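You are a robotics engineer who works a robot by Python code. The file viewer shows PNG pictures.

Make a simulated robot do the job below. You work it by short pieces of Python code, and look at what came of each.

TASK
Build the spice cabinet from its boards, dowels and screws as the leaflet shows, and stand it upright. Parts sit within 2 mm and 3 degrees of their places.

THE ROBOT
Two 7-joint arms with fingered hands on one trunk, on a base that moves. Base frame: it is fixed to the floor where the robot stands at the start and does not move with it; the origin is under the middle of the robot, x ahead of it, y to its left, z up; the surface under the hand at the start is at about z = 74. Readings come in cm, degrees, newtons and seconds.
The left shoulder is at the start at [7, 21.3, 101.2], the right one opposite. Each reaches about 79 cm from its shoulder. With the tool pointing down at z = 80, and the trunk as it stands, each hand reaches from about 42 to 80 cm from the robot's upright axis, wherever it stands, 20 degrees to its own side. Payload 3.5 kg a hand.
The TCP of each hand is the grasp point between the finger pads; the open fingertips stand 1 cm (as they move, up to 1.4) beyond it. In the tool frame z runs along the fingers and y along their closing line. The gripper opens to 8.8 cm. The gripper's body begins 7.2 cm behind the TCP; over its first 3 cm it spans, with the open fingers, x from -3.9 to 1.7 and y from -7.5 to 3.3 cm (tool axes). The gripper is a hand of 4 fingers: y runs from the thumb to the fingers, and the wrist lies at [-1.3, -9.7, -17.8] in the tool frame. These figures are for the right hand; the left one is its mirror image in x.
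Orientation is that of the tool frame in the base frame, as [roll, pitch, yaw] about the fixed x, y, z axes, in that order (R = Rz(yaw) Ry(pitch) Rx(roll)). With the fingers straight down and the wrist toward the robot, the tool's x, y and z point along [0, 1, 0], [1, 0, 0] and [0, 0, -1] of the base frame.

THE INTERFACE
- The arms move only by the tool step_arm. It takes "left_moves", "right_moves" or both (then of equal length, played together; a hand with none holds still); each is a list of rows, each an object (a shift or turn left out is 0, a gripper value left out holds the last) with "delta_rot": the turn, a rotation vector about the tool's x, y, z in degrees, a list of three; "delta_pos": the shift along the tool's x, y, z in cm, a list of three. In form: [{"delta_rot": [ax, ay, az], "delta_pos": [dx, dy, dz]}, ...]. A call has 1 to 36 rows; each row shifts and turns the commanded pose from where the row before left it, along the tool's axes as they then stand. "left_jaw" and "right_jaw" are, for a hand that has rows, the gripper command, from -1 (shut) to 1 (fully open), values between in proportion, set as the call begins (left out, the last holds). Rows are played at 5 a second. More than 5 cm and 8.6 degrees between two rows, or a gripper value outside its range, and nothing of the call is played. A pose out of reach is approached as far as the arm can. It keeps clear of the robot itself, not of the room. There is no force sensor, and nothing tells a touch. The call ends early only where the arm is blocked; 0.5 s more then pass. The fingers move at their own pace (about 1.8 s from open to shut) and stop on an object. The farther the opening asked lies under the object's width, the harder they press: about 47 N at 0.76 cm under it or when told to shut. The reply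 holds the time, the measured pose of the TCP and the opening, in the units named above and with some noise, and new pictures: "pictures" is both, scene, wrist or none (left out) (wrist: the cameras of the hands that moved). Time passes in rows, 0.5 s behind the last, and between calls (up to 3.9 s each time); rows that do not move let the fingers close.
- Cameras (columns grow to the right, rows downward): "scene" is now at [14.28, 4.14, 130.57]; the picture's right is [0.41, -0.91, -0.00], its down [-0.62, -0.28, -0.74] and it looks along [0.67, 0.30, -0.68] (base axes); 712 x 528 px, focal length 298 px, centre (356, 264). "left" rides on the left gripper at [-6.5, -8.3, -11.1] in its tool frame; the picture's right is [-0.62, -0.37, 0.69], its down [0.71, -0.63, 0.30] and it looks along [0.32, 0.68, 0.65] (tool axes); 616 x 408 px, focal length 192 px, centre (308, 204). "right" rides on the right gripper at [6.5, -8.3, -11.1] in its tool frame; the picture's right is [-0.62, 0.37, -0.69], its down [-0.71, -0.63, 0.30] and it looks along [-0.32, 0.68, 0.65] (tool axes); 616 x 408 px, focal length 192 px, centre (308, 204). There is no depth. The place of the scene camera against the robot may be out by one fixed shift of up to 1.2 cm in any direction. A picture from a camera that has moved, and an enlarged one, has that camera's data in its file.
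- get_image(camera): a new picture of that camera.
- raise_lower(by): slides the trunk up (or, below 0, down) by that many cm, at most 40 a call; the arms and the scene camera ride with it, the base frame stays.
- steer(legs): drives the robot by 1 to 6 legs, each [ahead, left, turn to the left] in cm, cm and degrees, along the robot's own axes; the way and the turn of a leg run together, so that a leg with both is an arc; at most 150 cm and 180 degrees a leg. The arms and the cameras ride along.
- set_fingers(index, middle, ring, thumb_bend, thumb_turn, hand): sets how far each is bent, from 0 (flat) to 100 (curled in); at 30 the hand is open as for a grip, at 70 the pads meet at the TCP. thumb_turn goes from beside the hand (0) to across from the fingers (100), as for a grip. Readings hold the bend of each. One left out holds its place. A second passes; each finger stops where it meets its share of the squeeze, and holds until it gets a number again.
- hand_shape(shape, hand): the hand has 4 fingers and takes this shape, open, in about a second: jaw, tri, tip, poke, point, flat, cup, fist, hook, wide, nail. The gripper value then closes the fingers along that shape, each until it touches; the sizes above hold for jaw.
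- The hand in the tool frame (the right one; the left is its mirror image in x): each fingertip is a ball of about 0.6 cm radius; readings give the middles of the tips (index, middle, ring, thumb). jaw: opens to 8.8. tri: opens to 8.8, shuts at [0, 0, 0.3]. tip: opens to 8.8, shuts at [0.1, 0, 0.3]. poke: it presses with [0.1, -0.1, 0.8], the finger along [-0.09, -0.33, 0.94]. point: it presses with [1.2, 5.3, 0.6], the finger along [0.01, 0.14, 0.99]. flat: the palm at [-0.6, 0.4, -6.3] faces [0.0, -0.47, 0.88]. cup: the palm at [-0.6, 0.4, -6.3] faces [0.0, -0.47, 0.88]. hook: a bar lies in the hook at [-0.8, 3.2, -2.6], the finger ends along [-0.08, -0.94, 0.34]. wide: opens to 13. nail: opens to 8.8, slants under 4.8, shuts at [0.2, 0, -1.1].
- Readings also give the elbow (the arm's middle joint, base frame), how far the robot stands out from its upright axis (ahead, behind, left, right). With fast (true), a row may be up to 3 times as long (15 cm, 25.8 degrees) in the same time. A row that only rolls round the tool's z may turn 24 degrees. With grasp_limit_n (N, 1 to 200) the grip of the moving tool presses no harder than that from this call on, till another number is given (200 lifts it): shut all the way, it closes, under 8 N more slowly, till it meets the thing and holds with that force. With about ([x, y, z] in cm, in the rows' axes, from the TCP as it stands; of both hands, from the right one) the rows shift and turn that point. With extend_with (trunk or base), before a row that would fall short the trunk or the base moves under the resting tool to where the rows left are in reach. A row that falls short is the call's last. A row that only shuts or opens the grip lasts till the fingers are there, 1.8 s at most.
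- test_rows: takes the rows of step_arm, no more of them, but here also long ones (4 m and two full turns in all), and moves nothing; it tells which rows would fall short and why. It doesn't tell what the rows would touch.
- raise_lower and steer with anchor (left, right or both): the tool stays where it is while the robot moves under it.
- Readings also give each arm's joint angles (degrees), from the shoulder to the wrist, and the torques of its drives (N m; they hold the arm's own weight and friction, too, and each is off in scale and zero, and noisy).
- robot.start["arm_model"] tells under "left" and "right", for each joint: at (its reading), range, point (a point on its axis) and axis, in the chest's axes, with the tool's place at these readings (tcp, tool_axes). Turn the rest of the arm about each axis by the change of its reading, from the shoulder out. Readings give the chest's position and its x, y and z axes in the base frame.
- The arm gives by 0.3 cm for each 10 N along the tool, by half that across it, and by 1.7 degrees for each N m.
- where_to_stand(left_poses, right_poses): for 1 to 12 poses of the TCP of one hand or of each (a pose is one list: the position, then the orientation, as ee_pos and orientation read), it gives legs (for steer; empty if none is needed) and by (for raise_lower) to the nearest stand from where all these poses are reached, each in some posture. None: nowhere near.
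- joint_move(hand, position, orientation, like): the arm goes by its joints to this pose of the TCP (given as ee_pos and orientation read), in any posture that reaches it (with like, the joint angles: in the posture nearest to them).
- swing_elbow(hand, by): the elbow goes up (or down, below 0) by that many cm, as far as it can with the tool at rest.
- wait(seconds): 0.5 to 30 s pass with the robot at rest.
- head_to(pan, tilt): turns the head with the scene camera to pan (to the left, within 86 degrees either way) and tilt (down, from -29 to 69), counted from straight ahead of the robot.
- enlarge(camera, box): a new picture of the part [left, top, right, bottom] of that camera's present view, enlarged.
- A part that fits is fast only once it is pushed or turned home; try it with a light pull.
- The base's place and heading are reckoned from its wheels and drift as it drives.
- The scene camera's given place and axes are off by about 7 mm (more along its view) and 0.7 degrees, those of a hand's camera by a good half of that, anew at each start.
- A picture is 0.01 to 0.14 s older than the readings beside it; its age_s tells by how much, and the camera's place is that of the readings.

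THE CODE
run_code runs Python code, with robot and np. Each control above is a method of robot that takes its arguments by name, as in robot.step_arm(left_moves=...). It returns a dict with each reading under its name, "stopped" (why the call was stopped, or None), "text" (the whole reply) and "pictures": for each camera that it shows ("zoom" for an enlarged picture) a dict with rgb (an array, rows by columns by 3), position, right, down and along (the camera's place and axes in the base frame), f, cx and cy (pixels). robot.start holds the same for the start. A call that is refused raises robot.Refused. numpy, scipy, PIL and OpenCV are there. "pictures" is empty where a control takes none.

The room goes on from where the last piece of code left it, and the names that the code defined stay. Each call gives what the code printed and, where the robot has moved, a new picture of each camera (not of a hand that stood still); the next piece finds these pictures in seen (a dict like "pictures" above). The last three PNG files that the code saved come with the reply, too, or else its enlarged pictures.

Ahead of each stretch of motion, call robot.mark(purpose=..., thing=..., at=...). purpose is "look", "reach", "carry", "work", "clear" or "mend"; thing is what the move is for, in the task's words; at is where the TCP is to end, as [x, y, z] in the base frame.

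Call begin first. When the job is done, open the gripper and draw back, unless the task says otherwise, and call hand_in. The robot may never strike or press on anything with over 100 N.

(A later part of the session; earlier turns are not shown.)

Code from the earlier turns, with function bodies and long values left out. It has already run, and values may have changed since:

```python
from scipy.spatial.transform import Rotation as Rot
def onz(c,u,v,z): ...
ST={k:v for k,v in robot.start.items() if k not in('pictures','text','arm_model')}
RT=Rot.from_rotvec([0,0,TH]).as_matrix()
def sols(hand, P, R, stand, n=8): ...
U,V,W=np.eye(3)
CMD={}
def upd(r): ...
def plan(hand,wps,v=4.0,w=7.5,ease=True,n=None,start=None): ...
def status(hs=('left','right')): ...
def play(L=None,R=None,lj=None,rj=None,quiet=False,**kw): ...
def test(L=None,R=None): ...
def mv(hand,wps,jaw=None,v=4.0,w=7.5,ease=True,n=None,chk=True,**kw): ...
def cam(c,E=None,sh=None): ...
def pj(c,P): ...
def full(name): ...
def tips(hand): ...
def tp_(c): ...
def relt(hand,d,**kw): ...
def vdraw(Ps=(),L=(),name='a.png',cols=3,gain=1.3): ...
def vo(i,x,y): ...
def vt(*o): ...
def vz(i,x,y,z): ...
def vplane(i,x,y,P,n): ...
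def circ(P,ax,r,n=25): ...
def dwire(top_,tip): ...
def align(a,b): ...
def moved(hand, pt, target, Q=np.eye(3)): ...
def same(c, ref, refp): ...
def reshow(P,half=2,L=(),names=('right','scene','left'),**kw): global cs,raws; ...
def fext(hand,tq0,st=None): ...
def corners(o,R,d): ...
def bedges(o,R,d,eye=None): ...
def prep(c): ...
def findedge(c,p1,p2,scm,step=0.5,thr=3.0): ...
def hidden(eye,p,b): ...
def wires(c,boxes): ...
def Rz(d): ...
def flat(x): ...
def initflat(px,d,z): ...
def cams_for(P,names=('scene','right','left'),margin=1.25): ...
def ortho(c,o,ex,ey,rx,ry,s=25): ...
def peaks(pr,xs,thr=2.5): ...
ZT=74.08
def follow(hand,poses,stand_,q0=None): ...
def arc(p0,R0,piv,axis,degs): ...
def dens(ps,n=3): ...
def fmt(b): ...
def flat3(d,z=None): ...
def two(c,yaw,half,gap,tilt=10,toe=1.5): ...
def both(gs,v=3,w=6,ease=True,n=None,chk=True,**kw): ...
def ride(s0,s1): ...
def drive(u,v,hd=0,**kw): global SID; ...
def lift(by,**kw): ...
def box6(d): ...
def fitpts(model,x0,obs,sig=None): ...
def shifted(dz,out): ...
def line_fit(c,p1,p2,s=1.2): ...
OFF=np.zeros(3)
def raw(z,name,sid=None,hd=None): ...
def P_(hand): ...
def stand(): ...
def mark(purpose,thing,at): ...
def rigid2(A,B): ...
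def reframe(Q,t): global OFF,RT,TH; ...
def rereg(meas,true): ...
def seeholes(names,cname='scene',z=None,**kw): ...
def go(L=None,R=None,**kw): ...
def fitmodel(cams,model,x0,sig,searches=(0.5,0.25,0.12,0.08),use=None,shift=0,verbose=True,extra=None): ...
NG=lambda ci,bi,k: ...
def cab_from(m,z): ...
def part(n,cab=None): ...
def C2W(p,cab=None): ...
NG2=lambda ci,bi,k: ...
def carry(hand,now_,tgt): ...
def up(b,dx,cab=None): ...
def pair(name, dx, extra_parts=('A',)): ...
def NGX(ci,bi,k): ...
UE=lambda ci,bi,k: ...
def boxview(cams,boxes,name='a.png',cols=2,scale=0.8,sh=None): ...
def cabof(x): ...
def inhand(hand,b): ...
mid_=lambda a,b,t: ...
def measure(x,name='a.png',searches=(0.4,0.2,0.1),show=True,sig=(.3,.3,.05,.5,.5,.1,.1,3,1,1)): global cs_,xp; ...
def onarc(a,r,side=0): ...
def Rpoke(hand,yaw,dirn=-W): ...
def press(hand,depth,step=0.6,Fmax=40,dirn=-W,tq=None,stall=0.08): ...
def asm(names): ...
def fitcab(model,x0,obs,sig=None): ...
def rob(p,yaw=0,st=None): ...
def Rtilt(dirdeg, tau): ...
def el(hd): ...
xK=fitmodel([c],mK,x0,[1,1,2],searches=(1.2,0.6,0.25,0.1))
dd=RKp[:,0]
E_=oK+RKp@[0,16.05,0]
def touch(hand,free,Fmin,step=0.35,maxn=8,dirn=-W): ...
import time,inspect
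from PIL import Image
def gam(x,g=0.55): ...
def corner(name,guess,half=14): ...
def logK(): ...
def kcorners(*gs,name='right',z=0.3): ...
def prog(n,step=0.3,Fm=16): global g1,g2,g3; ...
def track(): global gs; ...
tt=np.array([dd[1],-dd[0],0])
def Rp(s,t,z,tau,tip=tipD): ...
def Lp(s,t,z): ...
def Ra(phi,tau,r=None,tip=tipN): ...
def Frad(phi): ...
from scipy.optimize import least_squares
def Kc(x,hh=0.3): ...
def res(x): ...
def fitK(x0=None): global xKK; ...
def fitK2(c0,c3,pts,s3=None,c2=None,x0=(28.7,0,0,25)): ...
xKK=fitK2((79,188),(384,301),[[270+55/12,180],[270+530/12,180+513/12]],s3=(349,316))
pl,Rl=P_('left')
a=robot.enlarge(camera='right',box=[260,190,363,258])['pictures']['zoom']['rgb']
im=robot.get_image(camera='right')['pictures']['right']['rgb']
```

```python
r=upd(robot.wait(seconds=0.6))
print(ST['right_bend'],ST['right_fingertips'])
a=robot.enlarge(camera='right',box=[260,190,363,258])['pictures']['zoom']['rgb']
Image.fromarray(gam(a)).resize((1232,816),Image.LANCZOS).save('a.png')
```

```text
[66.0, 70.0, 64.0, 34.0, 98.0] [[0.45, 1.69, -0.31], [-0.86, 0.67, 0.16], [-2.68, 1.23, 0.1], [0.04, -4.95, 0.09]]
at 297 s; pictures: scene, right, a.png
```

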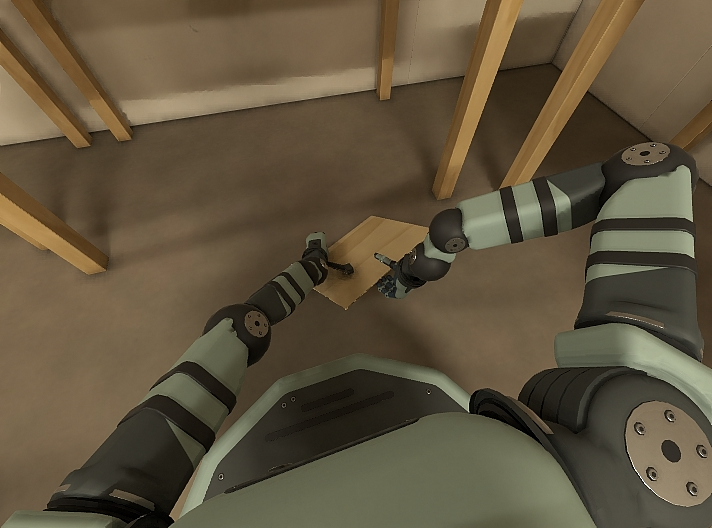

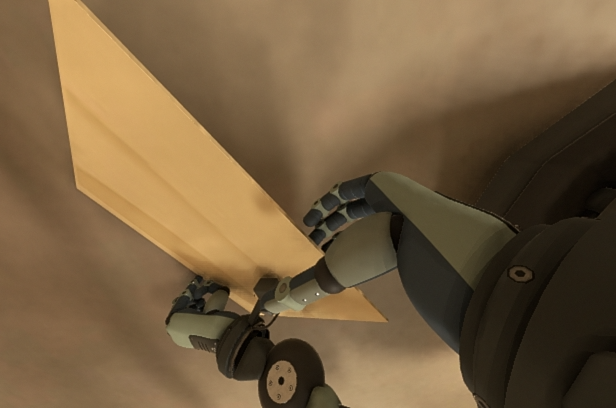

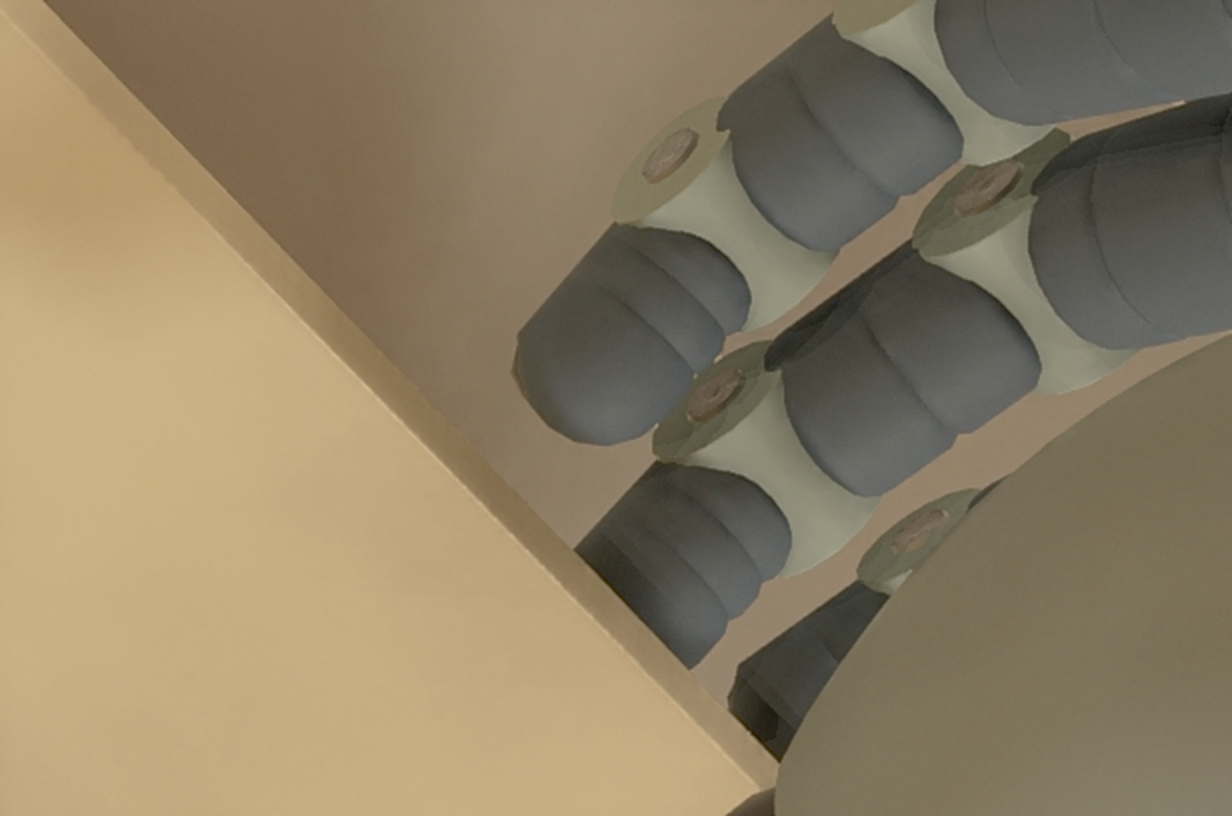

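```python
relt('right',[0,0,2.0],v=0.6,grasp_limit_n=18)
print(ST['right_bend'],ST['right_fingertips'])
r=upd(robot.set_fingers(index=72,middle=72,ring=66,thumb_bend=72,thumb_turn=100,hand='right'))
print(ST['right_bend'],ST['right_fingertips'])
r=upd(robot.wait(seconds=0.8))
print(ST['right_bend'],ST['right_fingertips'])
a=robot.enlarge(camera='right',box=[260,190,363,280])['pictures']['zoom']['rgb']
Image.fromarray(gam(a)).resize((1232,816),Image.LANCZOS).save('a.png')
```

```text
right at [ 8.07 54.56 11.91] dev [ 0.03 -0.03  0.16] rot [-0.3  0.1  0.1] open 6.15 q [101, 47, 50, 121, 42, 23, 128]
[52.0, 70.0, 64.0, 34.0, 98.0] [[0.56, 2.59, 0.34], [-0.87, 0.72, 0.12], [-2.68, 1.23, 0.1], [0.04, -4.95, 0.09]]
[71.0, 72.0, 66.0, 70.0, 100.0] [[0.52, 0.63, 0.22], [-1.01, 0.25, -0.01], [-2.4, 1.12, 0.0], [-0.03, -0.8, 0.18]]
[72.0, 71.0, 66.0, 70.0, 100.0] [[0.55, 0.28, 0.1], [-0.92, 0.32, 0.04], [-2.4, 1.12, 0.0], [-0.03, -0.8, 0.18]]
at 300 s; pictures: scene, right, a.png
```

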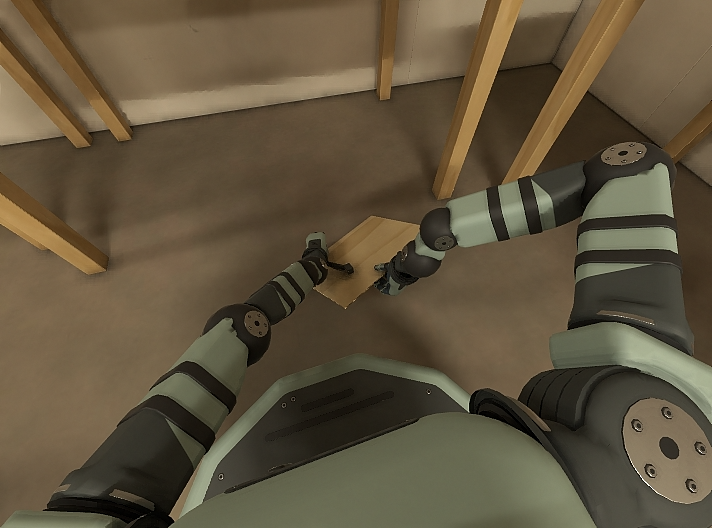

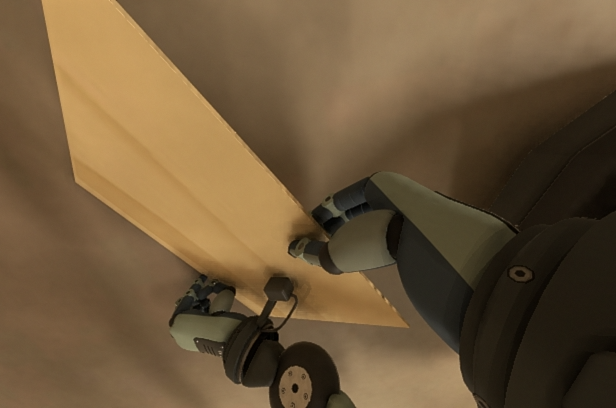

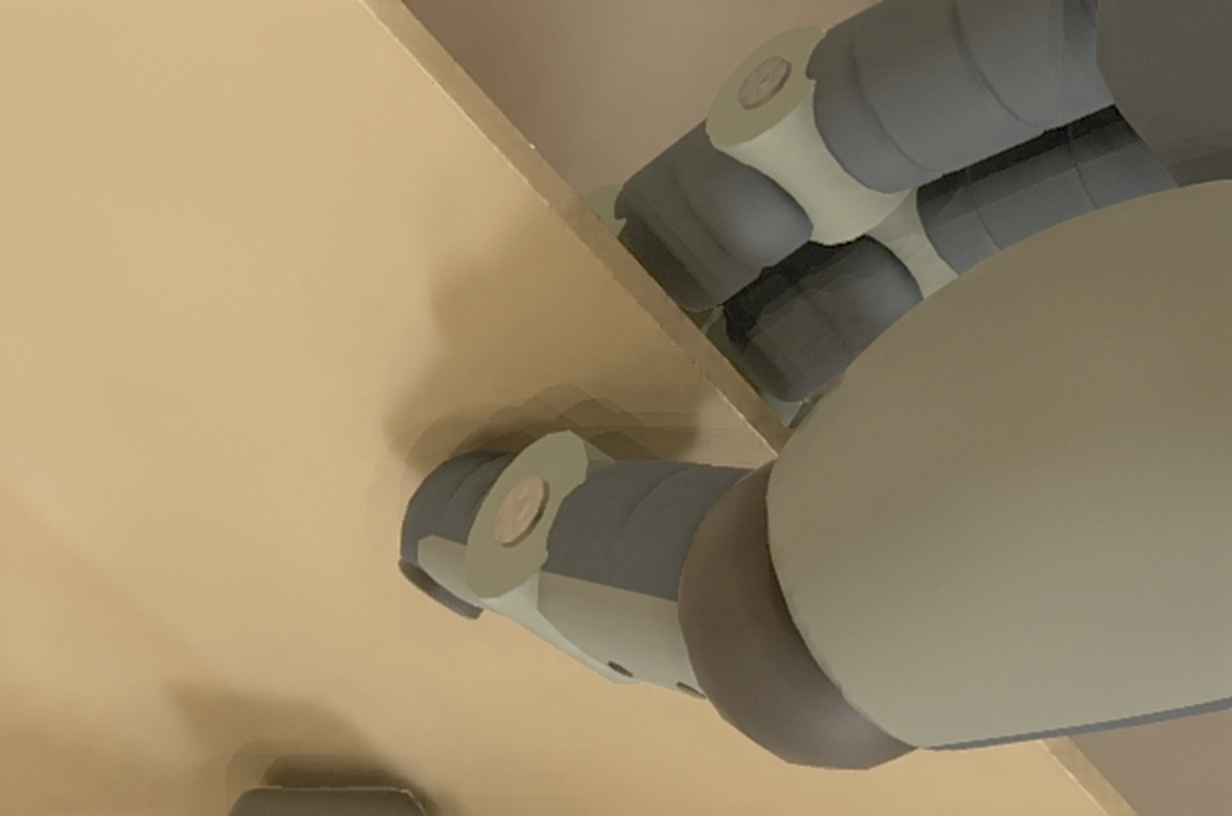

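```python
qR=np.array(ST['right_joint angles'])
resu=[]
for (su,sv) in [(22,46),(12,46),(5,44),(20,36)]:
  for hd in (0,20,40):
    for cz in (100,112):
      for dr in (0,25):
        P=np.array([50+ (0 if dr==0 else 0.5),61,74.5]);d=Rz(dr)@U
        ps=[(P+d*23.7*(1-np.cos(np.radians(f)))+W*23.7*np.sin(np.radians(f)),Rtilt(dr,min(90-f,75))) for f in (80,60,40,20,0)]
        b=follow('right',dens([(np.array([su,sv,0])+Rz(hd)@[45,-15,0]+W*(cz-5),Rtilt(hd+26,5))]+ps,2),(su,sv,hd,cz),np.array([110,10,50,90,60,-20,115.]))
        resu.append((b[0],su,sv,hd,cz,dr,fmt(b)))
for x in sorted(resu,reverse=True)[:14]: print(x[1:])
```

```text
(5, 44, 20, 100, 25, '-10.3 q [90, 3, 79, 108, 83, 41, 171] el [46, 37, 100]')
(5, 44, 20, 112, 25, '-10.9 q [50, 13, 101, 96, 63, 73, 137] el [42, 30, 93]')
(5, 44, 40, 112, 25, '-11.0 q [22, 31, 132, 114, 54, 87, 120] el [42, 29, 88]')
(12, 46, 20, 112, 25, '-11.1 q [32, 15, 109, 109, 50, 90, 118] el [43, 29, 88]')
(12, 46, 0, 100, 0, '-14.1 q [66, -22, 102, 75, 83, 69, 171] el [43, 38, 90]')
(20, 36, 20, 112, 25, '-14.7 q [36, -5, 94, 92, 26, 95, 109] el [48, 29, 89]')
(12, 46, 0, 112, 0, '-14.7 q [37, -11, 91, 85, 15, 96, 104] el [36, 33, 89]')
(22, 46, 0, 112, 0, '-15.1 q [31, -13, 82, 92, 18, 107, 115] el [43, 34, 88]')
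(20, 36, 20, 100, 25, '-15.4 q [88, -22, 80, 97, 83, 40, 171] el [54, 40, 99]')
(22, 46, 0, 100, 0, '-16.3 q [101, -22, 77, 106, 83, 26, 171] el [55, 38, 105]')
(5, 44, 20, 100, 0, '-17.0 q [90, -15, 77, 95, 83, 38, 171] el [41, 46, 99]')
(20, 36, 20, 100, 0, '-17.4 q [18, -22, 126, 88, 61, 114, 131] el [39, 34, 75]')
(12, 46, 20, 100, 25, '-17.9 q [101, -12, 66, 125, 83, 36, 171] el [49, 46, 105]')
(5, 44, 40, 100, 25, '-18.1 q [104, 14, 57, 131, 83, 37, 171] el [49, 47, 106]')
at 300 s; pictures: none, as the robot has not moved
```

```python
t0_=time.time();resu=[]
for dr in (20,35,50,65):
  for (su,sv) in [(22,47),(12,47),(2,47),(16,36)]:
    for hd in (-20,0,20):
      for cz in (100,115):
        P=np.array([50,58,74.5])
        s=sols('right',P,Rtilt(dr,72),(su,sv,hd,cz),n=3)
        if s: resu.append((s[0][0],dr,su,sv,hd,cz,s[0][1].tolist(),s[0][2].tolist()))
for dr in (20,35,50,65):
    for x in sorted([r for r in resu if r[1]==dr],reverse=True)[:4]: print(x)
print(time.time()-t0_)
```

```text
(30, 20, 2, 47, 20, 115, [47.0, 23.0, 102.0, 98.0, 54.0, 69.0, 131.0], [39.0, 28.0, 96.0])
(27, 20, 12, 47, 20, 115, [35.0, 24.0, 90.0, 112.0, -6.0, 88.0, 84.0], [44.0, 26.0, 92.0])
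(26, 20, 12, 47, 0, 115, [40.0, 3.0, 93.0, 96.0, 45.0, 79.0, 116.0], [38.0, 27.0, 93.0])
(24, 20, 2, 47, 0, 115, [54.0, 1.0, 90.0, 80.0, 44.0, 60.0, 117.0], [33.0, 28.0, 98.0])
(41, 35, 2, 47, 20, 115, [63.0, 29.0, 80.0, 103.0, 39.0, 54.0, 124.0], [42.0, 26.0, 102.0])
(31, 35, 22, 47, 0, 115, [39.0, 10.0, 74.0, 113.0, 6.0, 82.0, 83.0], [47.0, 23.0, 92.0])
(31, 35, 16, 36, 20, 115, [32.0, 8.0, 91.0, 99.0, -13.0, 82.0, 63.0], [45.0, 22.0, 90.0])
(31, 35, 12, 47, 0, 115, [53.0, 8.0, 82.0, 101.0, 43.0, 64.0, 115.0], [42.0, 24.0, 97.0])
(39, 50, 2, 47, 20, 115, [72.0, 33.0, 66.0, 105.0, 24.0, 40.0, 109.0], [43.0, 25.0, 106.0])
(37, 50, 16, 36, 20, 115, [27.0, 14.0, 103.0, 104.0, 8.0, 73.0, 60.0], [44.0, 19.0, 89.0])
(34, 50, 12, 47, 0, 115, [64.0, 11.0, 71.0, 104.0, 33.0, 48.0, 106.0], [45.0, 23.0, 101.0])
(33, 50, 2, 47, 0, 100, [91.0, 11.0, 79.0, 103.0, 51.0, 24.0, 125.0], [38.0, 23.0, 100.0])
(41, 65, 2, 47, 20, 115, [76.0, 36.0, 61.0, 103.0, 18.0, 26.0, 94.0], [44.0, 23.0, 107.0])
(38, 65, 2, 47, 0, 100, [92.0, 15.0, 76.0, 100.0, 43.0, 12.0, 107.0], [38.0, 21.0, 100.0])
(37, 65, 16, 36, 20, 115, [64.0, 14.0, 72.0, 104.0, 33.0, 50.0, 109.0], [55.0, 23.0, 101.0])
(37, 65, 12, 47, 0, 115, [69.0, 14.0, 66.0, 103.0, 26.0, 34.0, 92.0], [46.0, 21.0, 104.0])
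23.394713878631592
at 300 s; pictures: none, as the robot has not moved
```

```python
p0,R0=CMD['right'];s0=(p0-E_)@dd;print(s0,p0,(p0-E_)@tt)
def Rh(phi,s,dz=0):
    return (E_+dd*s+tt*(-3)+W*(0.2+23.7*np.sin(np.radians(phi))+dz),Rtilt(xK[2],90-phi))
pl,Rl=CMD['left']
Lw=plan('left',[pl+W*5-tt*1-dd*0.3,pl+W*14-tt*9-dd*2,np.array([-27,57,26.])],v=3.5)
Rw=[CMD['right']]*3+plan('right',[Rh(33,s0+0.3),Rh(45,s0+1.5),Rh(60,s0+3),Rh(75,s0+4),Rh(80,s0+4,4)],v=2.0,w=5)
test(L=Lw,R=Rw)
print(fmt(follow('right',Rw,stand(),qR)))
```

```text
8.460462037832244 [ 8.04 54.59 11.75] -2.9499999999999975
test: every row is in reach
16.3 q [125, -7, 21, 73, 60, -72, 121] el [6, 41, 61]
at 300 s; pictures: scene
```

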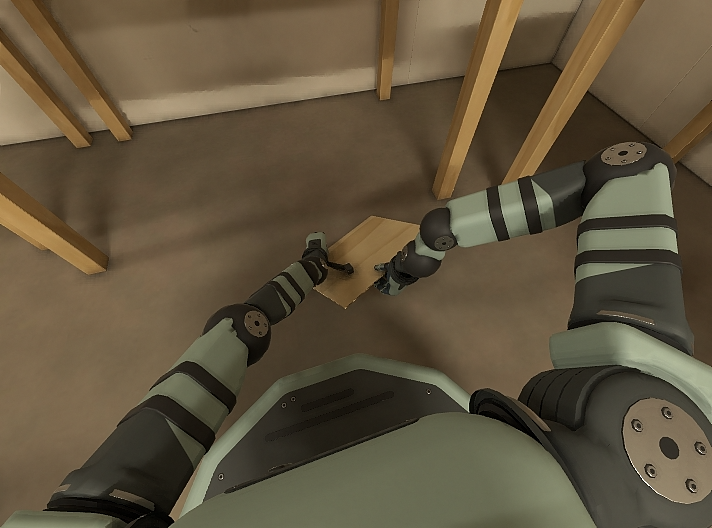

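```python
mark('mend','back panel',Rw[-1][0])
play(L=Lw,R=Rw)
print(ST['right_bend'],ST['right_fingertips'],el('right'),el('left'))
```

```text
left at [-27.11  57.06  25.85] dev [-0.11  0.06 -0.15] rot [0.2 0.  0.1] open 0.02 q [136, 40, 22, 135, 9, 44, -36]
right at [ 6.31 58.18 27.63] dev [0.06 0.01 0.09] rot [0.1 0.2 0. ] open 0.0 q [124, -6, 25, 70, 70, -70, 113]
[71.0, 70.0, 66.0, 71.0, 100.0] [[0.52, 0.54, 0.24], [-0.8, 0.57, 0.26], [-2.4, 1.12, 0.0], [0.01, -0.58, 0.19]] [ 6.75 41.63 60.46] [-49.87  33.72  60.88]
at 304 s; pictures: scene, right, left
```

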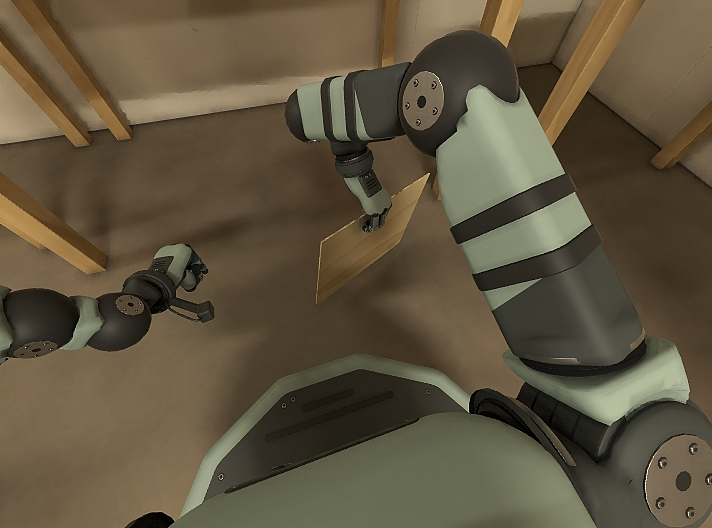

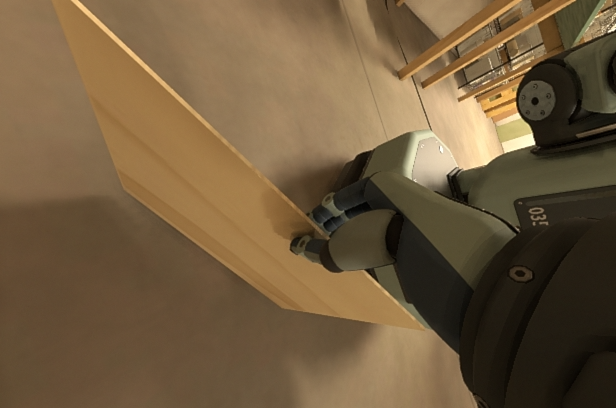

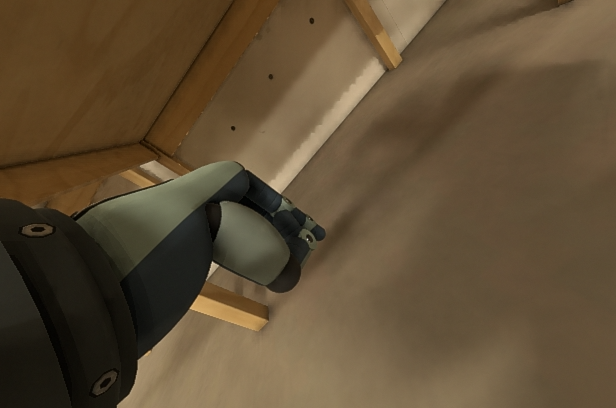

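```python
c=cam(full('scene'))
for q in [(100,270),(125,138),(82,146),(444,198),(508,204)]: print(q,onz(c,q[0],q[1],0))
for hd in ('left','right'):
    p,R=P_(hd);sx=1 if hd=='right' else -1
    print(hd,'wrist',p+R@np.array([-1.3*sx,-9.7,-17.8]),'cam',p+R@np.array([6.5*sx,-8.3,-11.1]))
```

```text
(100, 270) [-65.4   85.44   0.  ]
(125, 138) [-64.02 149.56   0.  ]
(82, 146) [-79.63 149.27   0.  ]
(444, 198) [42.73 81.1   0.  ]
(508, 204) [61.95 72.09  0.  ]
left wrist [-32.39  42.71  39.22] cam [-23.58  44.65  34.09]
right wrist [ 2.37 63.37 46.87] cam [ 9.45 66.61 40.01]
at 304 s; pictures: none, as the robot has not moved
```

```python
mark('mend','back panel',CMD['right'][0]+W*70)
lift(40);lift(115-stand()[3]);status()
def asif(ps,st):
    s=stand();Q=Rz(s[2]-st[2])
    return [(np.array([s[0],s[1],s[3]])+Q@(np.array(p)-np.array([st[0],st[1],st[3]])),Q@R) for p,R in ps]
def tplan(hand,wps,st,**k): return plan(hand,asif(wps,st),**k)
def lay(P,dr,tm=75,fs=(80,60,40,20,10,0)):
    d=Rz(dr)@U;out=[]
    for f in fs:
        a=np.radians(f);out.append((P+d*min(23.7*(1-np.cos(a)),14)+W*23.7*np.sin(a),Rtilt(dr,min(90-f,tm))))
    return out
for st in [(10,47,20,115),(6,47,10,115),(14,46,5,115)]:
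  for dr in (10,25):
    P=np.array([50,61,74.4]);ps=lay(P,dr)
    print(st,dr,end=' ');test(R=tplan('right',[(ps[0][0]+W*6,ps[0][1])]+ps,st))
```

```text
stand [-10.6    9.13  90.29  86.08] None
stand [-10.6    9.13  90.29 114.73] None
left at [-27.23  57.07  94.86] dev [-0.23  0.07  0.41] rot [0.2 0.  0.1] open 0.02 q [137, 40, 22, 136, 10, 44, -36]
right at [ 6.15 58.33 96.46] dev [-0.1   0.16  0.47] rot [-0.   0.1 -0.1] open 0.0 q [125, -6, 24, 71, 69, -71, 114]
(10, 47, 20, 115) 10 test: right hand would fall short: row 5, 6, 14, 15, 16, 17, 18, 19, 20, 21 (row 5: joint 6, 7 at its end (1 is at the shoulder); short by 0.8 cm and 2.0 degrees; another posture of the arm reaches the last pose; with extend_with the robot looks for a place from which the rows are in reach)
(10, 47, 20, 115) 25 test: right hand would fall short: row 5, 6, 7, 19, 20, 21, 22 (row 5: the arm would meet the robot's body; short by 1.4 cm and 2.0 degrees; another posture of the arm reaches the last pose; with extend_with the robot looks for a place from which the rows are in reach)
(6, 47, 10, 115) 10 test: right hand would fall short: row 5, 6, 7, 8, 9, 10 (row 5: joint 2, 6, 7 at its end (1 is at the shoulder); short by 2.2 cm and 2.0 degrees; another posture of the arm reaches the last pose; with extend_with the robot looks for a place from which the rows are in reach)
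(6, 47, 10, 115) 25 test: right hand would fall short: row 4, 5, 6, 7, 8, 9, 10 (row 4: the arm would meet the robot's body; short by 0.7 cm and 0.0 degrees; another posture of the arm reaches the last pose; with extend_with the robot looks for a place from which the rows are in reach)
(14, 46, 5, 115) 10 test: right hand would fall short: row 4, 5, 6, 7, 8, 9, 10, 23, 24, 25, 26, 27 (row 4: the arm would meet the robot's body; short by 1.9 cm and 1.0 degrees; another posture of the arm reaches the last pose; with extend_with the robot looks for a place from which the rows are in reach)
(14, 46, 5, 115) 25 test: right hand would fall short: row 4, 5, 6, 7, 8, 9, 10, 11, 12 (row 4: the arm would meet the robot's body; short by 4.0 cm and 0.0 degrees; another posture of the arm reaches the last pose; with extend_with the robot looks for a place from which the rows are in reach)
at 313 s; pictures: scene, right, left
```

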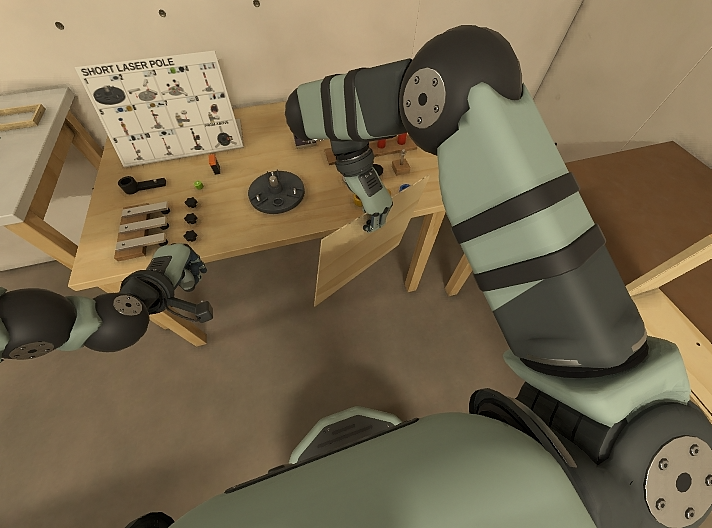

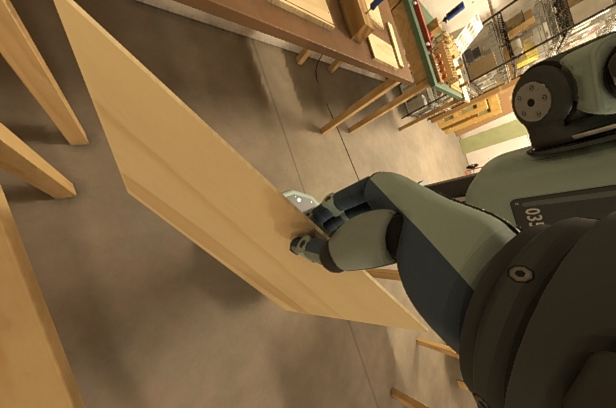

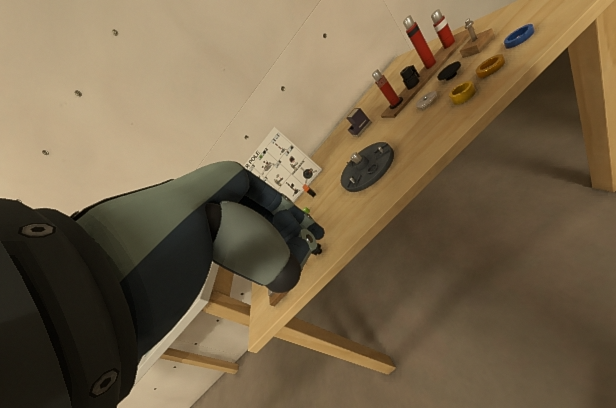

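```python
import io,contextlib
def qtest(L=None,R=None):
    b=io.StringIO()
    with contextlib.redirect_stdout(b): ok=test(L,R)
    return ok,b.getvalue()[6:170].replace('\n',' ')
def lay(P,dr,dr0,tm=72,fs=(65,50,35,20,10,0),back=0):
    out=[]
    for f in fs:
        a=np.radians(f);d_=dr+(dr0-dr)*f/65
        out.append((P+U*(f/65)*back+W*23.7*np.sin(a),Rtilt(d_,min(90-f,tm))))
    return out
for st in [(10,47,20,115),(4,47,20,115),(4,46,30,115),(4,46,20,122),(10,47,20,122)]:
  for dr,dr0 in ((25,50),(35,60),(15,50)):
    P=np.array([50,60,74.4]);ps=lay(P,dr,dr0,back=2)
    print(st,dr,dr0,qtest(R=tplan('right',[(ps[0][0]+W*5,ps[0][1])]+ps,st)))
```

```text
(10, 47, 20, 115) 25 50 (False, 'right hand would fall short: row 13, 14, 15, 16, 17, 18 (row 13: joint 5, 7 at its end (1 is at the shoulder); short by 0.3 cm and 1.0 degrees; another posture of t')
(10, 47, 20, 115) 35 60 (True, 'every row is in reach ')
(10, 47, 20, 115) 15 50 (False, 'right hand would fall short: row 13, 14, 15, 16, 17, 18, 19, 20 (row 13: joint 5, 7 at its end (1 is at the shoulder); short by 0.8 cm and 3.0 degrees; another post')
(4, 47, 20, 115) 25 50 (True, 'every row is in reach ')
(4, 47, 20, 115) 35 60 (True, 'every row is in reach ')
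(4, 47, 20, 115) 15 50 (True, 'every row is in reach ')
(4, 46, 30, 115) 25 50 (True, 'every row is in reach ')
(4, 46, 30, 115) 35 60 (True, 'every row is in reach ')
(4, 46, 30, 115) 15 50 (False, 'right hand would fall short: row 10, 11, 12, 13, 14 (row 10: joint 5, 7 at its end (1 is at the shoulder); short by 2.0 cm and 7.0 degrees; another posture of the a')
(4, 46, 20, 122) 25 50 (True, 'every row is in reach ')
(4, 46, 20, 122) 35 60 (True, 'every row is in reach ')
(4, 46, 20, 122) 15 50 (True, 'every row is in reach ')
(10, 47, 20, 122) 25 50 (True, 'every row is in reach ')
(10, 47, 20, 122) 35 60 (True, 'every row is in reach ')
(10, 47, 20, 122) 15 50 (False, 'right hand would fall short: row 14 (row 14: joint 5, 7 at its end (1 is at the shoulder); short by 0.6 cm and 2.0 degrees; another posture of the arm reaches the l')
at 313 s; pictures: scene
```

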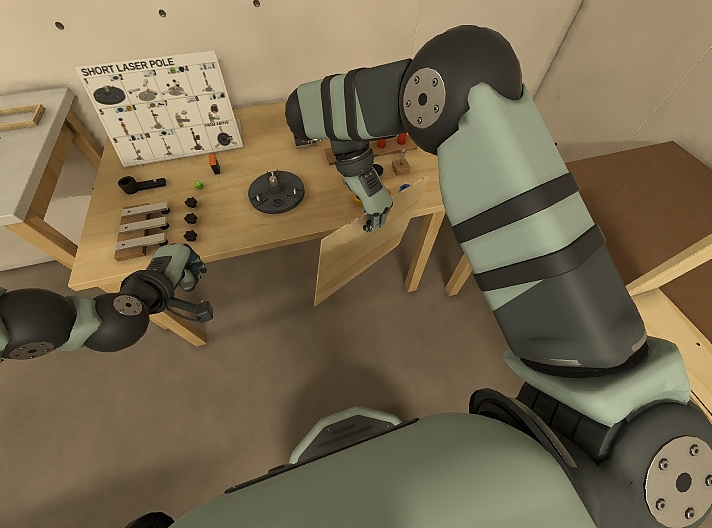

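```python
stL=(4,46,20,115)
P=np.array([50,60,74.4]);ps=lay(P,18,50,back=3)
Rw=tplan('right',[(ps[0][0]+W*6,ps[0][1])],stL,v=2.5,w=5)
s=stand();Lw=plan('left',[np.array([s[0],s[1],0])+Rz(s[2])@[42,30,100]],v=3)
mark('mend','back panel',ps[0][0]+W*6)
go(L=Lw,R=Rw)
drive(*stL[:3])
r=upd(robot.head_to(pan=-15,tilt=42));status();print(ST['right_fingertips'])
```

```text
left at [-40.88  51.14 100.49] dev [-0.07  0.17  0.49] rot [-0.1 -0.3 -0. ] open 0.02 q [170, 31, -37, 141, -32, 16, -58]
right at [ -7.15  59.91 102.27] dev [ 0.1  -0.07  0.66] rot [ 0.1  0.2 -0. ] open 0.0 q [130, -10, 44, 68, 70, -63, 125]
stand [  4.07  45.51  21.69 115.13] None
left at [ 32.09  89.75 100.42] dev [0.08 0.83 0.42] rot [-0.3 -0.   0.2] open 0.02 q [170, 31, -37, 141, -32, 16, -58]
right at [ 52.63  61.54 102.11] dev [-0.01  0.58  0.5 ] rot [ 0.  -0.   0.2] open 0.0 q [130, -10, 44, 67, 70, -64, 125]
[[0.39, 0.47, 0.14], [-0.64, 0.56, 0.3], [-2.4, 1.12, 0.0], [0.03, -0.6, 0.25]]
at 322 s; pictures: scene, right, left
```

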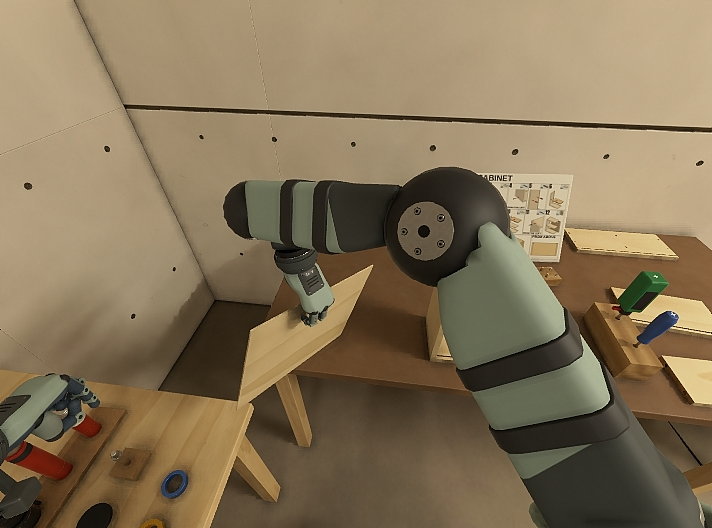

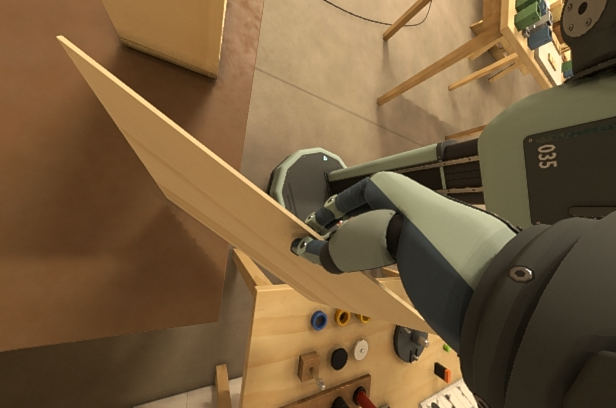

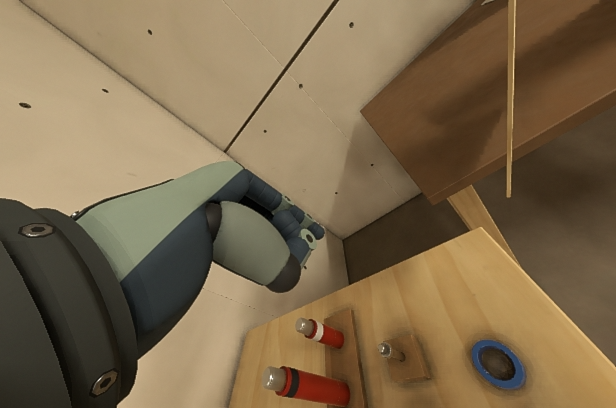

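```python
cr=cam(full('right'));cl=cam(full('left'));cs=cam(full('scene'))
print(onz(cr,219,321,ZT),onz(cr,264,2,ZT),onz(cr,1,350,ZT),onz(cl,431,199,ZT),onz(cl,361,110,ZT),onz(cl,614,89,ZT),onz(cs,700,421,ZT),onz(cs,300,371,ZT))
print(OFF,RT)
```

```text
[54.61 82.03 74.08] [54.27 12.89 74.08] [81.29 81.79 74.08] [53.7  81.59 74.08] [128.26  80.54  74.08] [54.49 54.28 74.08] [ 53.36 -25.43  74.08] [54.09 67.34 74.08]
[ 0.05 -0.08  0.  ] [[ 0.94 -0.34  0.  ]
 [ 0.34  0.94  0.  ]
 [ 0.    0.    1.  ]]
at 322 s; pictures: none, as the robot has not moved
```

```python
rereg([np.array([54.2,81.8,ZT]),np.array([53.6,-25.4,ZT])],[np.array([53.1,80.5,ZT]),np.array([53.1,-26.7,ZT])])
print(stand());status()
fs_,fr_,fl_=full('scene'),full('right'),full('left')
pR,RR=P_('right')
mP=box6([32.1,0.3,26.1]);mP.R0=RR
x0=np.r_[pR+RR@[2.8,0,10.7],0,0,0]
C=corners(*mP(x0)[0]);print(((C-pR)@RR).round(1))
def idx(sx,sz): 
    T=(C-pR)@RR;return int(np.argmax(T[:,0]*sx+T[:,2]*sz))
xP=fitpts(mP,x0,[(fs_,idx(1,-1),372,265),(fs_,idx(-1,-1),250,329),(fs_,idx(-1,1),238,409),(fr_,idx(1,-1),58,37),(fr_,idx(1,1),163,196),(fl_,idx(-1,1),510,196)])
C=corners(*mP(xP)[0]);print(C.round(1));print(((C-pR)@RR).round(1));print(Rot.from_matrix(RR.T@mP(xP)[0][1]).as_rotvec()*57.3)
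```

```text
rereg th 0.32 shift [-0.8 -1.3  0. ] err 0.00
(np.float64(3.1866084783779045), np.float64(43.92856663944561), np.float64(22.014586420879585), 115.13)
left at [ 30.94  88.32 100.42] dev [0.07 0.83 0.42] rot [-0.3 -0.   0.2] open 0.02 q [170, 31, -37, 141, -32, 16, -58]
right at [ 51.64  60.23 102.11] dev [-0.01  0.58  0.5 ] rot [ 0.  -0.   0.2] open 0.0 q [130, -10, 44, 67, 70, -64, 125]
[[-13.2  -0.1  -2.3]
 [-13.2  -0.1  23.7]
 [-13.2   0.1  -2.3]
 [-13.2   0.2  23.7]
 [ 18.8  -0.2  -2.3]
 [ 18.8  -0.2  23.7]
 [ 18.8   0.1  -2.3]
 [ 18.8   0.1  23.7]]
pts [53.44 61.88 90.97 -3.17 19.83  7.41] 4.4
[[ 41.8  66.4 107.4]
 [ 39.   74.1  82.6]
 [ 41.6  66.2 107.4]
 [ 38.8  73.8  82.6]
 [ 68.1  49.9  99.4]
 [ 65.3  57.6  74.6]
 [ 67.9  49.7  99.3]
 [ 65.1  57.3  74.5]]
[[-11.6  -1.2  -5.3]
 [-18.5   5.4  19. ]
 [-11.6  -0.9  -5.4]
 [-18.5   5.7  18.9]
 [ 19.3  -0.6   3.3]
 [ 12.4   6.   27.6]
 [ 19.3  -0.3   3.2]
 [ 12.4   6.3  27.5]]
[-14.65 -15.58  -0.92]
at 322 s; pictures: none, as the robot has not moved
```

```python
def layp(v,dre):
    return [(np.array([52.5,v,101.5]),Rtilt(46,40)),(np.array([53,v,98.]),Rtilt(40,52)),(np.array([53,v,92.5]),Rtilt(32+(dre-15)/3,64)),(np.array([52.5,v,86.5]),Rtilt(24+(dre-15)*2/3,71)),(np.array([51.3,v,80.]),Rtilt(dre+3,73)),(np.array([50.5,v,76.]),Rtilt(dre,74))]
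for v in (59,57):
    for dre in (10,15,22):
        print(v,dre,qtest(R=plan('right',layp(v,dre)+[np.array([50.5,v,74.0])],v=2,w=4)))
```

```text
59 10 (False, 'right hand would fall short: row 14, 15, 16, 17, 18, 19 (row 14: joint 5, 7 at its end (1 is at the shoulder); short by 0.9 cm and 2.0 degrees; another posture of t')
59 15 (False, 'right hand would fall short: row 14, 15, 17 (row 14: joint 5, 7 at its end (1 is at the shoulder); short by 0.5 cm and 1.0 degrees; another posture of the arm reach')
59 22 (True, 'every row is in reach ')
57 10 (False, 'right hand would fall short: row 14, 15, 16, 17, 18, 19, 20 (row 14: joint 5, 7 at its end (1 is at the shoulder); short by 1.5 cm and 3.0 degrees; another posture ')
57 15 (False, 'right hand would fall short: row 14, 15, 17 (row 14: joint 5, 7 at its end (1 is at the shoulder); short by 1.0 cm and 2.0 degrees; another posture of the arm reach')
57 22 (True, 'every row is in reach ')
at 322 s; pictures: scene
```

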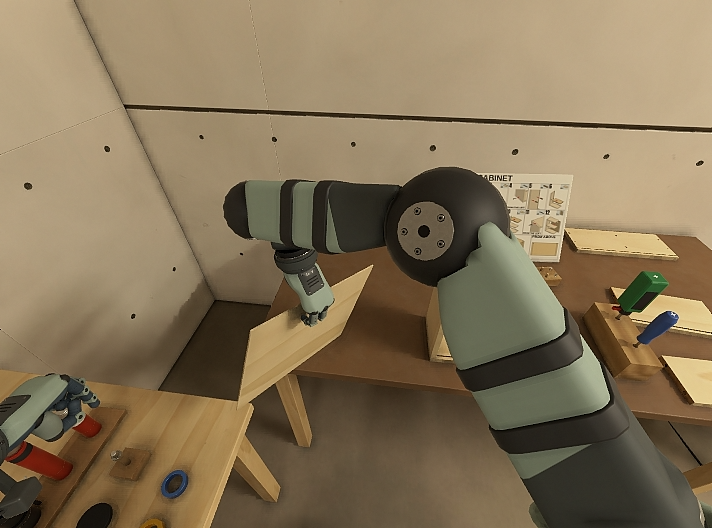

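```python
wp=layp(59,22);mark('mend','back panel',wp[-1][0])
mv('right',wp[:3],v=2,w=4);print(ST['right_fingertips'],el('right'))
```

```text
right at [53.03 59.54 93.07] dev [0.03 0.54 0.57] rot [-0.   0.2  0.3] open 0.0 q [117, 14, 59, 111, 55, 11, 172]
[[0.25, 0.53, 0.24], [-0.64, 0.56, 0.3], [-2.4, 1.12, 0.0], [0.11, -0.48, 0.18]] [ 44.12  32.69 127.12]
at 325 s; pictures: scene, right
```

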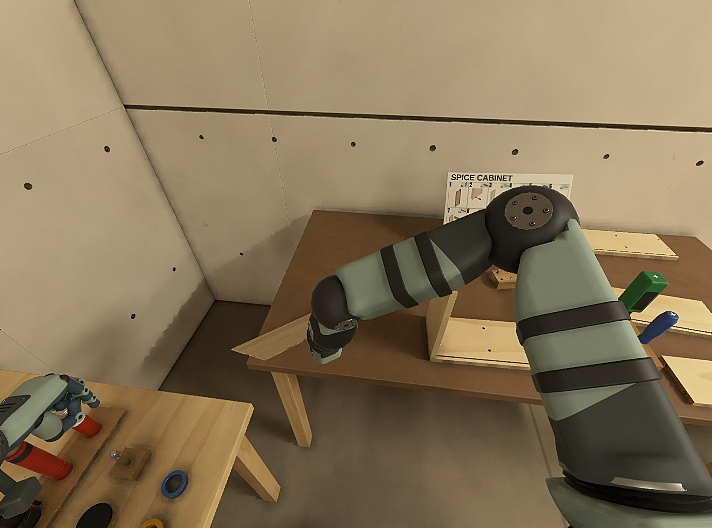

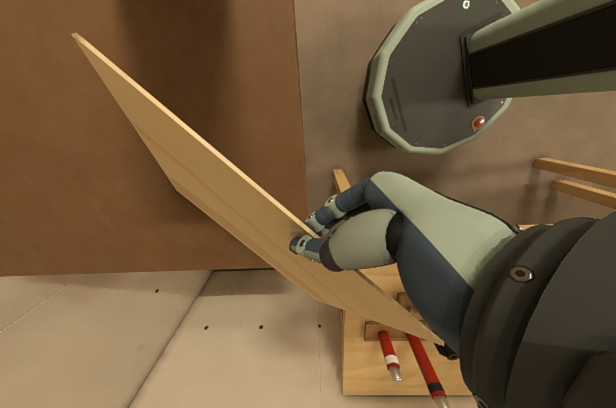

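```python
fs_,fr_,fl_=full('scene'),full('right'),full('left')
Rrel=RR.T@mP(xP)[0][1];crel=RR.T@(xP[:3]-pR)
pR,RR=P_('right');mP.R0=RR@Rrel;x0=np.r_[pR+RR@crel,0,0,0]
xP=fitpts(mP,x0,[(fs_,0,230,350),(fs_,1,264,360),(fr_,4,73,36),(fr_,5,178,190),(fr_,1,320,301),(fr_,0,445,343)])
C=corners(*mP(xP)[0]);print(C[[0,1,4,5]].round(1));print(((C-pR)@RR)[[0,1,4,5]].round(1));print(Rot.from_matrix(RR.T@mP(xP)[0][1]).as_rotvec()*57.3)
im=robot.get_image(camera='left')['pictures']['left']['rgb'];Image.fromarray(im).save('a.png')
```

```text
pts [58.59 64.43 85.41 -2.76  2.23 -1.08] 81.8
[[41.5 67.7 96.6]
 [52.7 83.1 78.7]
 [64.6 45.9 92.3]
 [75.9 61.3 74.5]]
[[-13.3  -1.   -5.9]
 [-19.5   7.1  18.2]
 [ 17.8  -0.1   1.9]
 [ 11.6   8.   25.9]]
[-18.09 -14.15  -0.68]
at 325 s; pictures: a.png
```

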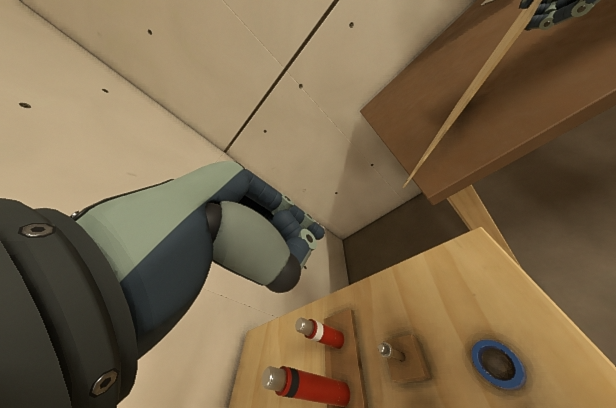

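```python
wp=layp(58,22)[3:5]+[(np.array([50.6,57.5,76.5]),Rtilt(17,74)),(np.array([50.4,57.5,74.6]),Rtilt(12,74))]
mv('right',wp,v=1.8,w=3.5);print(ST['right_fingertips'],el('right'),tips('right'))
```

```text
right at [50.55 58.12 75.23] dev [0.15 0.62 0.63] rot [ 0.  -0.   0.2] open 0.0 q [58, 11, 90, 90, 76, 68, 171]
[[0.25, 0.53, 0.24], [-0.64, 0.56, 0.3], [-2.4, 1.12, 0.0], [0.04, -0.58, 0.33]] [41.51 33.85 99.52] [[50.69 57.89 74.65]
 [50.55 58.78 74.61]
 [49.75 60.4  74.15]
 [51.03 58.18 75.7 ]]
at 328 s; pictures: scene, right
```

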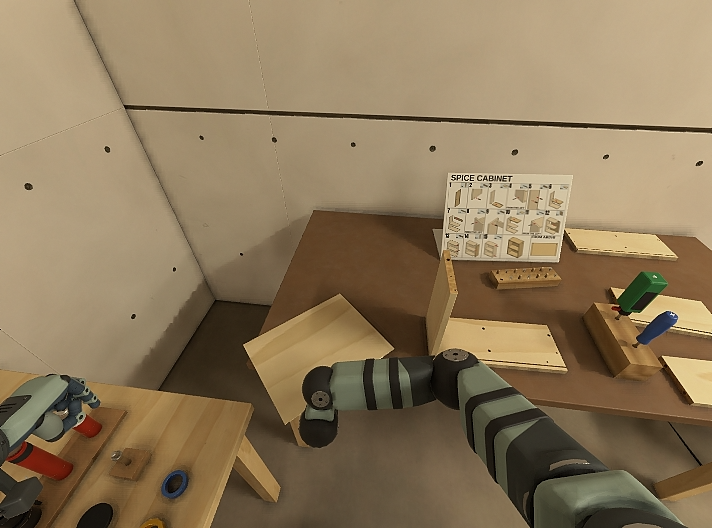

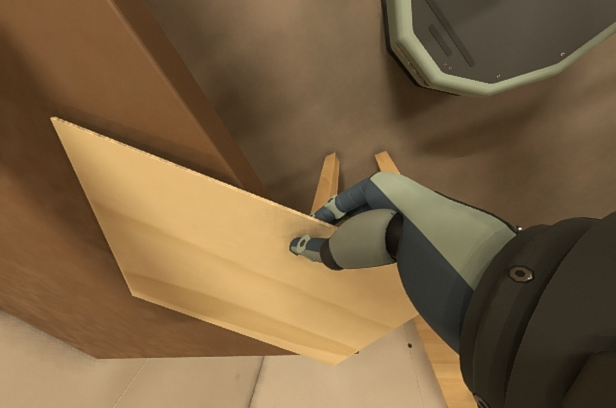

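```python
cr=cam(full('right'));cs=cam(full('scene'))
A_=[onz(cs,*q,74.6) for q in [(244,344),(339,294),(394,349),(285,424)]];print(np.round(A_,1),np.mean(A_,0))
print(np.round([onz(cr,*q,74.6) for q in [(335,365),(133,295),(51,118)]],1))
print('edge',onz(cr,131,0,ZT),onz(cr,242,190,ZT),onz(cs,700,421,ZT))
```

```text
[[58.6 83.3 74.6]
 [80.1 60.5 74.6]
 [62.3 42.4 74.6]
 [40.1 65.9 74.6]] [60.31 63.01 74.6 ]
[[57.7 82.4 74.6]
 [79.6 60.3 74.6]
 [63.4 42.1 74.6]]
edge [52.07 41.22 74.08] [53.36 52.86 74.08] [ 52.9  -26.87  74.08]
at 328 s; pictures: none, as the robot has not moved
```

```python
for wp in ([(np.array([50.0,62,74.3]),Rtilt(14,74)),(np.array([50.0,66,74.0]),Rtilt(14,74))],):
    print(qtest(R=plan('right',wp,v=1.5)))
mv('right',wp,v=1.5)
cs=cam(full('scene'))
```

```text
(True, 'every row is in reach ')
right at [50.05 66.61 74.67] dev [0.05 0.61 0.67] rot [-0.1 -0.2 -0.3] open 0.0 q [55, -1, 95, 72, 58, 70, 146]
at 330 s; pictures: scene, right
```

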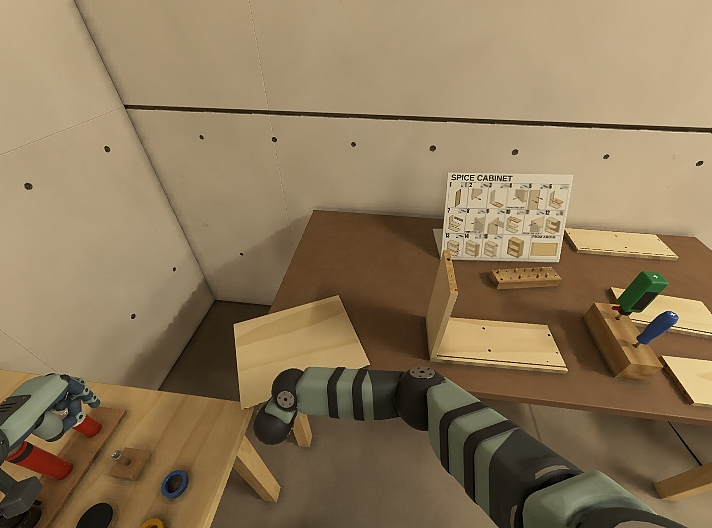

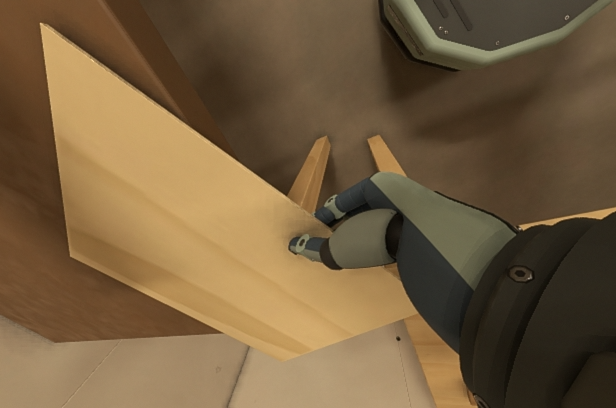

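```python
A_=[onz(cs,*q,74.5) for q in [(234,324),(338,295),(371,365),(241,408)]];print(np.round(A_,1),np.mean(A_,0),np.degrees(np.arctan2(*(A_[1]-A_[2])[1::-1])))
print(tips('right'))
```

```text
[[64.7 88.9 74.5]
 [79.7 60.8 74.5]
 [56.8 48.2 74.5]
 [42.2 77.1 74.5]] [60.84 68.73 74.5 ] 28.976739941164258
[[50.2  66.39 74.1 ]
 [50.03 67.26 74.05]
 [49.19 68.87 73.58]
 [50.51 66.57 75.13]]
at 330 s; pictures: none, as the robot has not moved
```

```python
a=robot.enlarge(camera='scene',box=[440,168,580,268])['pictures']['zoom']['rgb']
Image.fromarray(a).resize((a.shape[1]*2,a.shape[0]*2),Image.LANCZOS).save('a.png')
a=robot.enlarge(camera='scene',box=[570,262,700,385])['pictures']['zoom']['rgb']
Image.fromarray(gam(a,0.8)).resize((a.shape[1]*3//2,a.shape[0]*3//2),Image.LANCZOS).save('b.png')
import os;print([f for f in os.listdir('.') if f.endswith('.png')])
```

```text
['leaf.png', 'a.png', 'c.png', 'scene.png', 'n.png', 'left.png', 'b.png', 'right.png']
at 330 s; pictures: a.png, b.png
```

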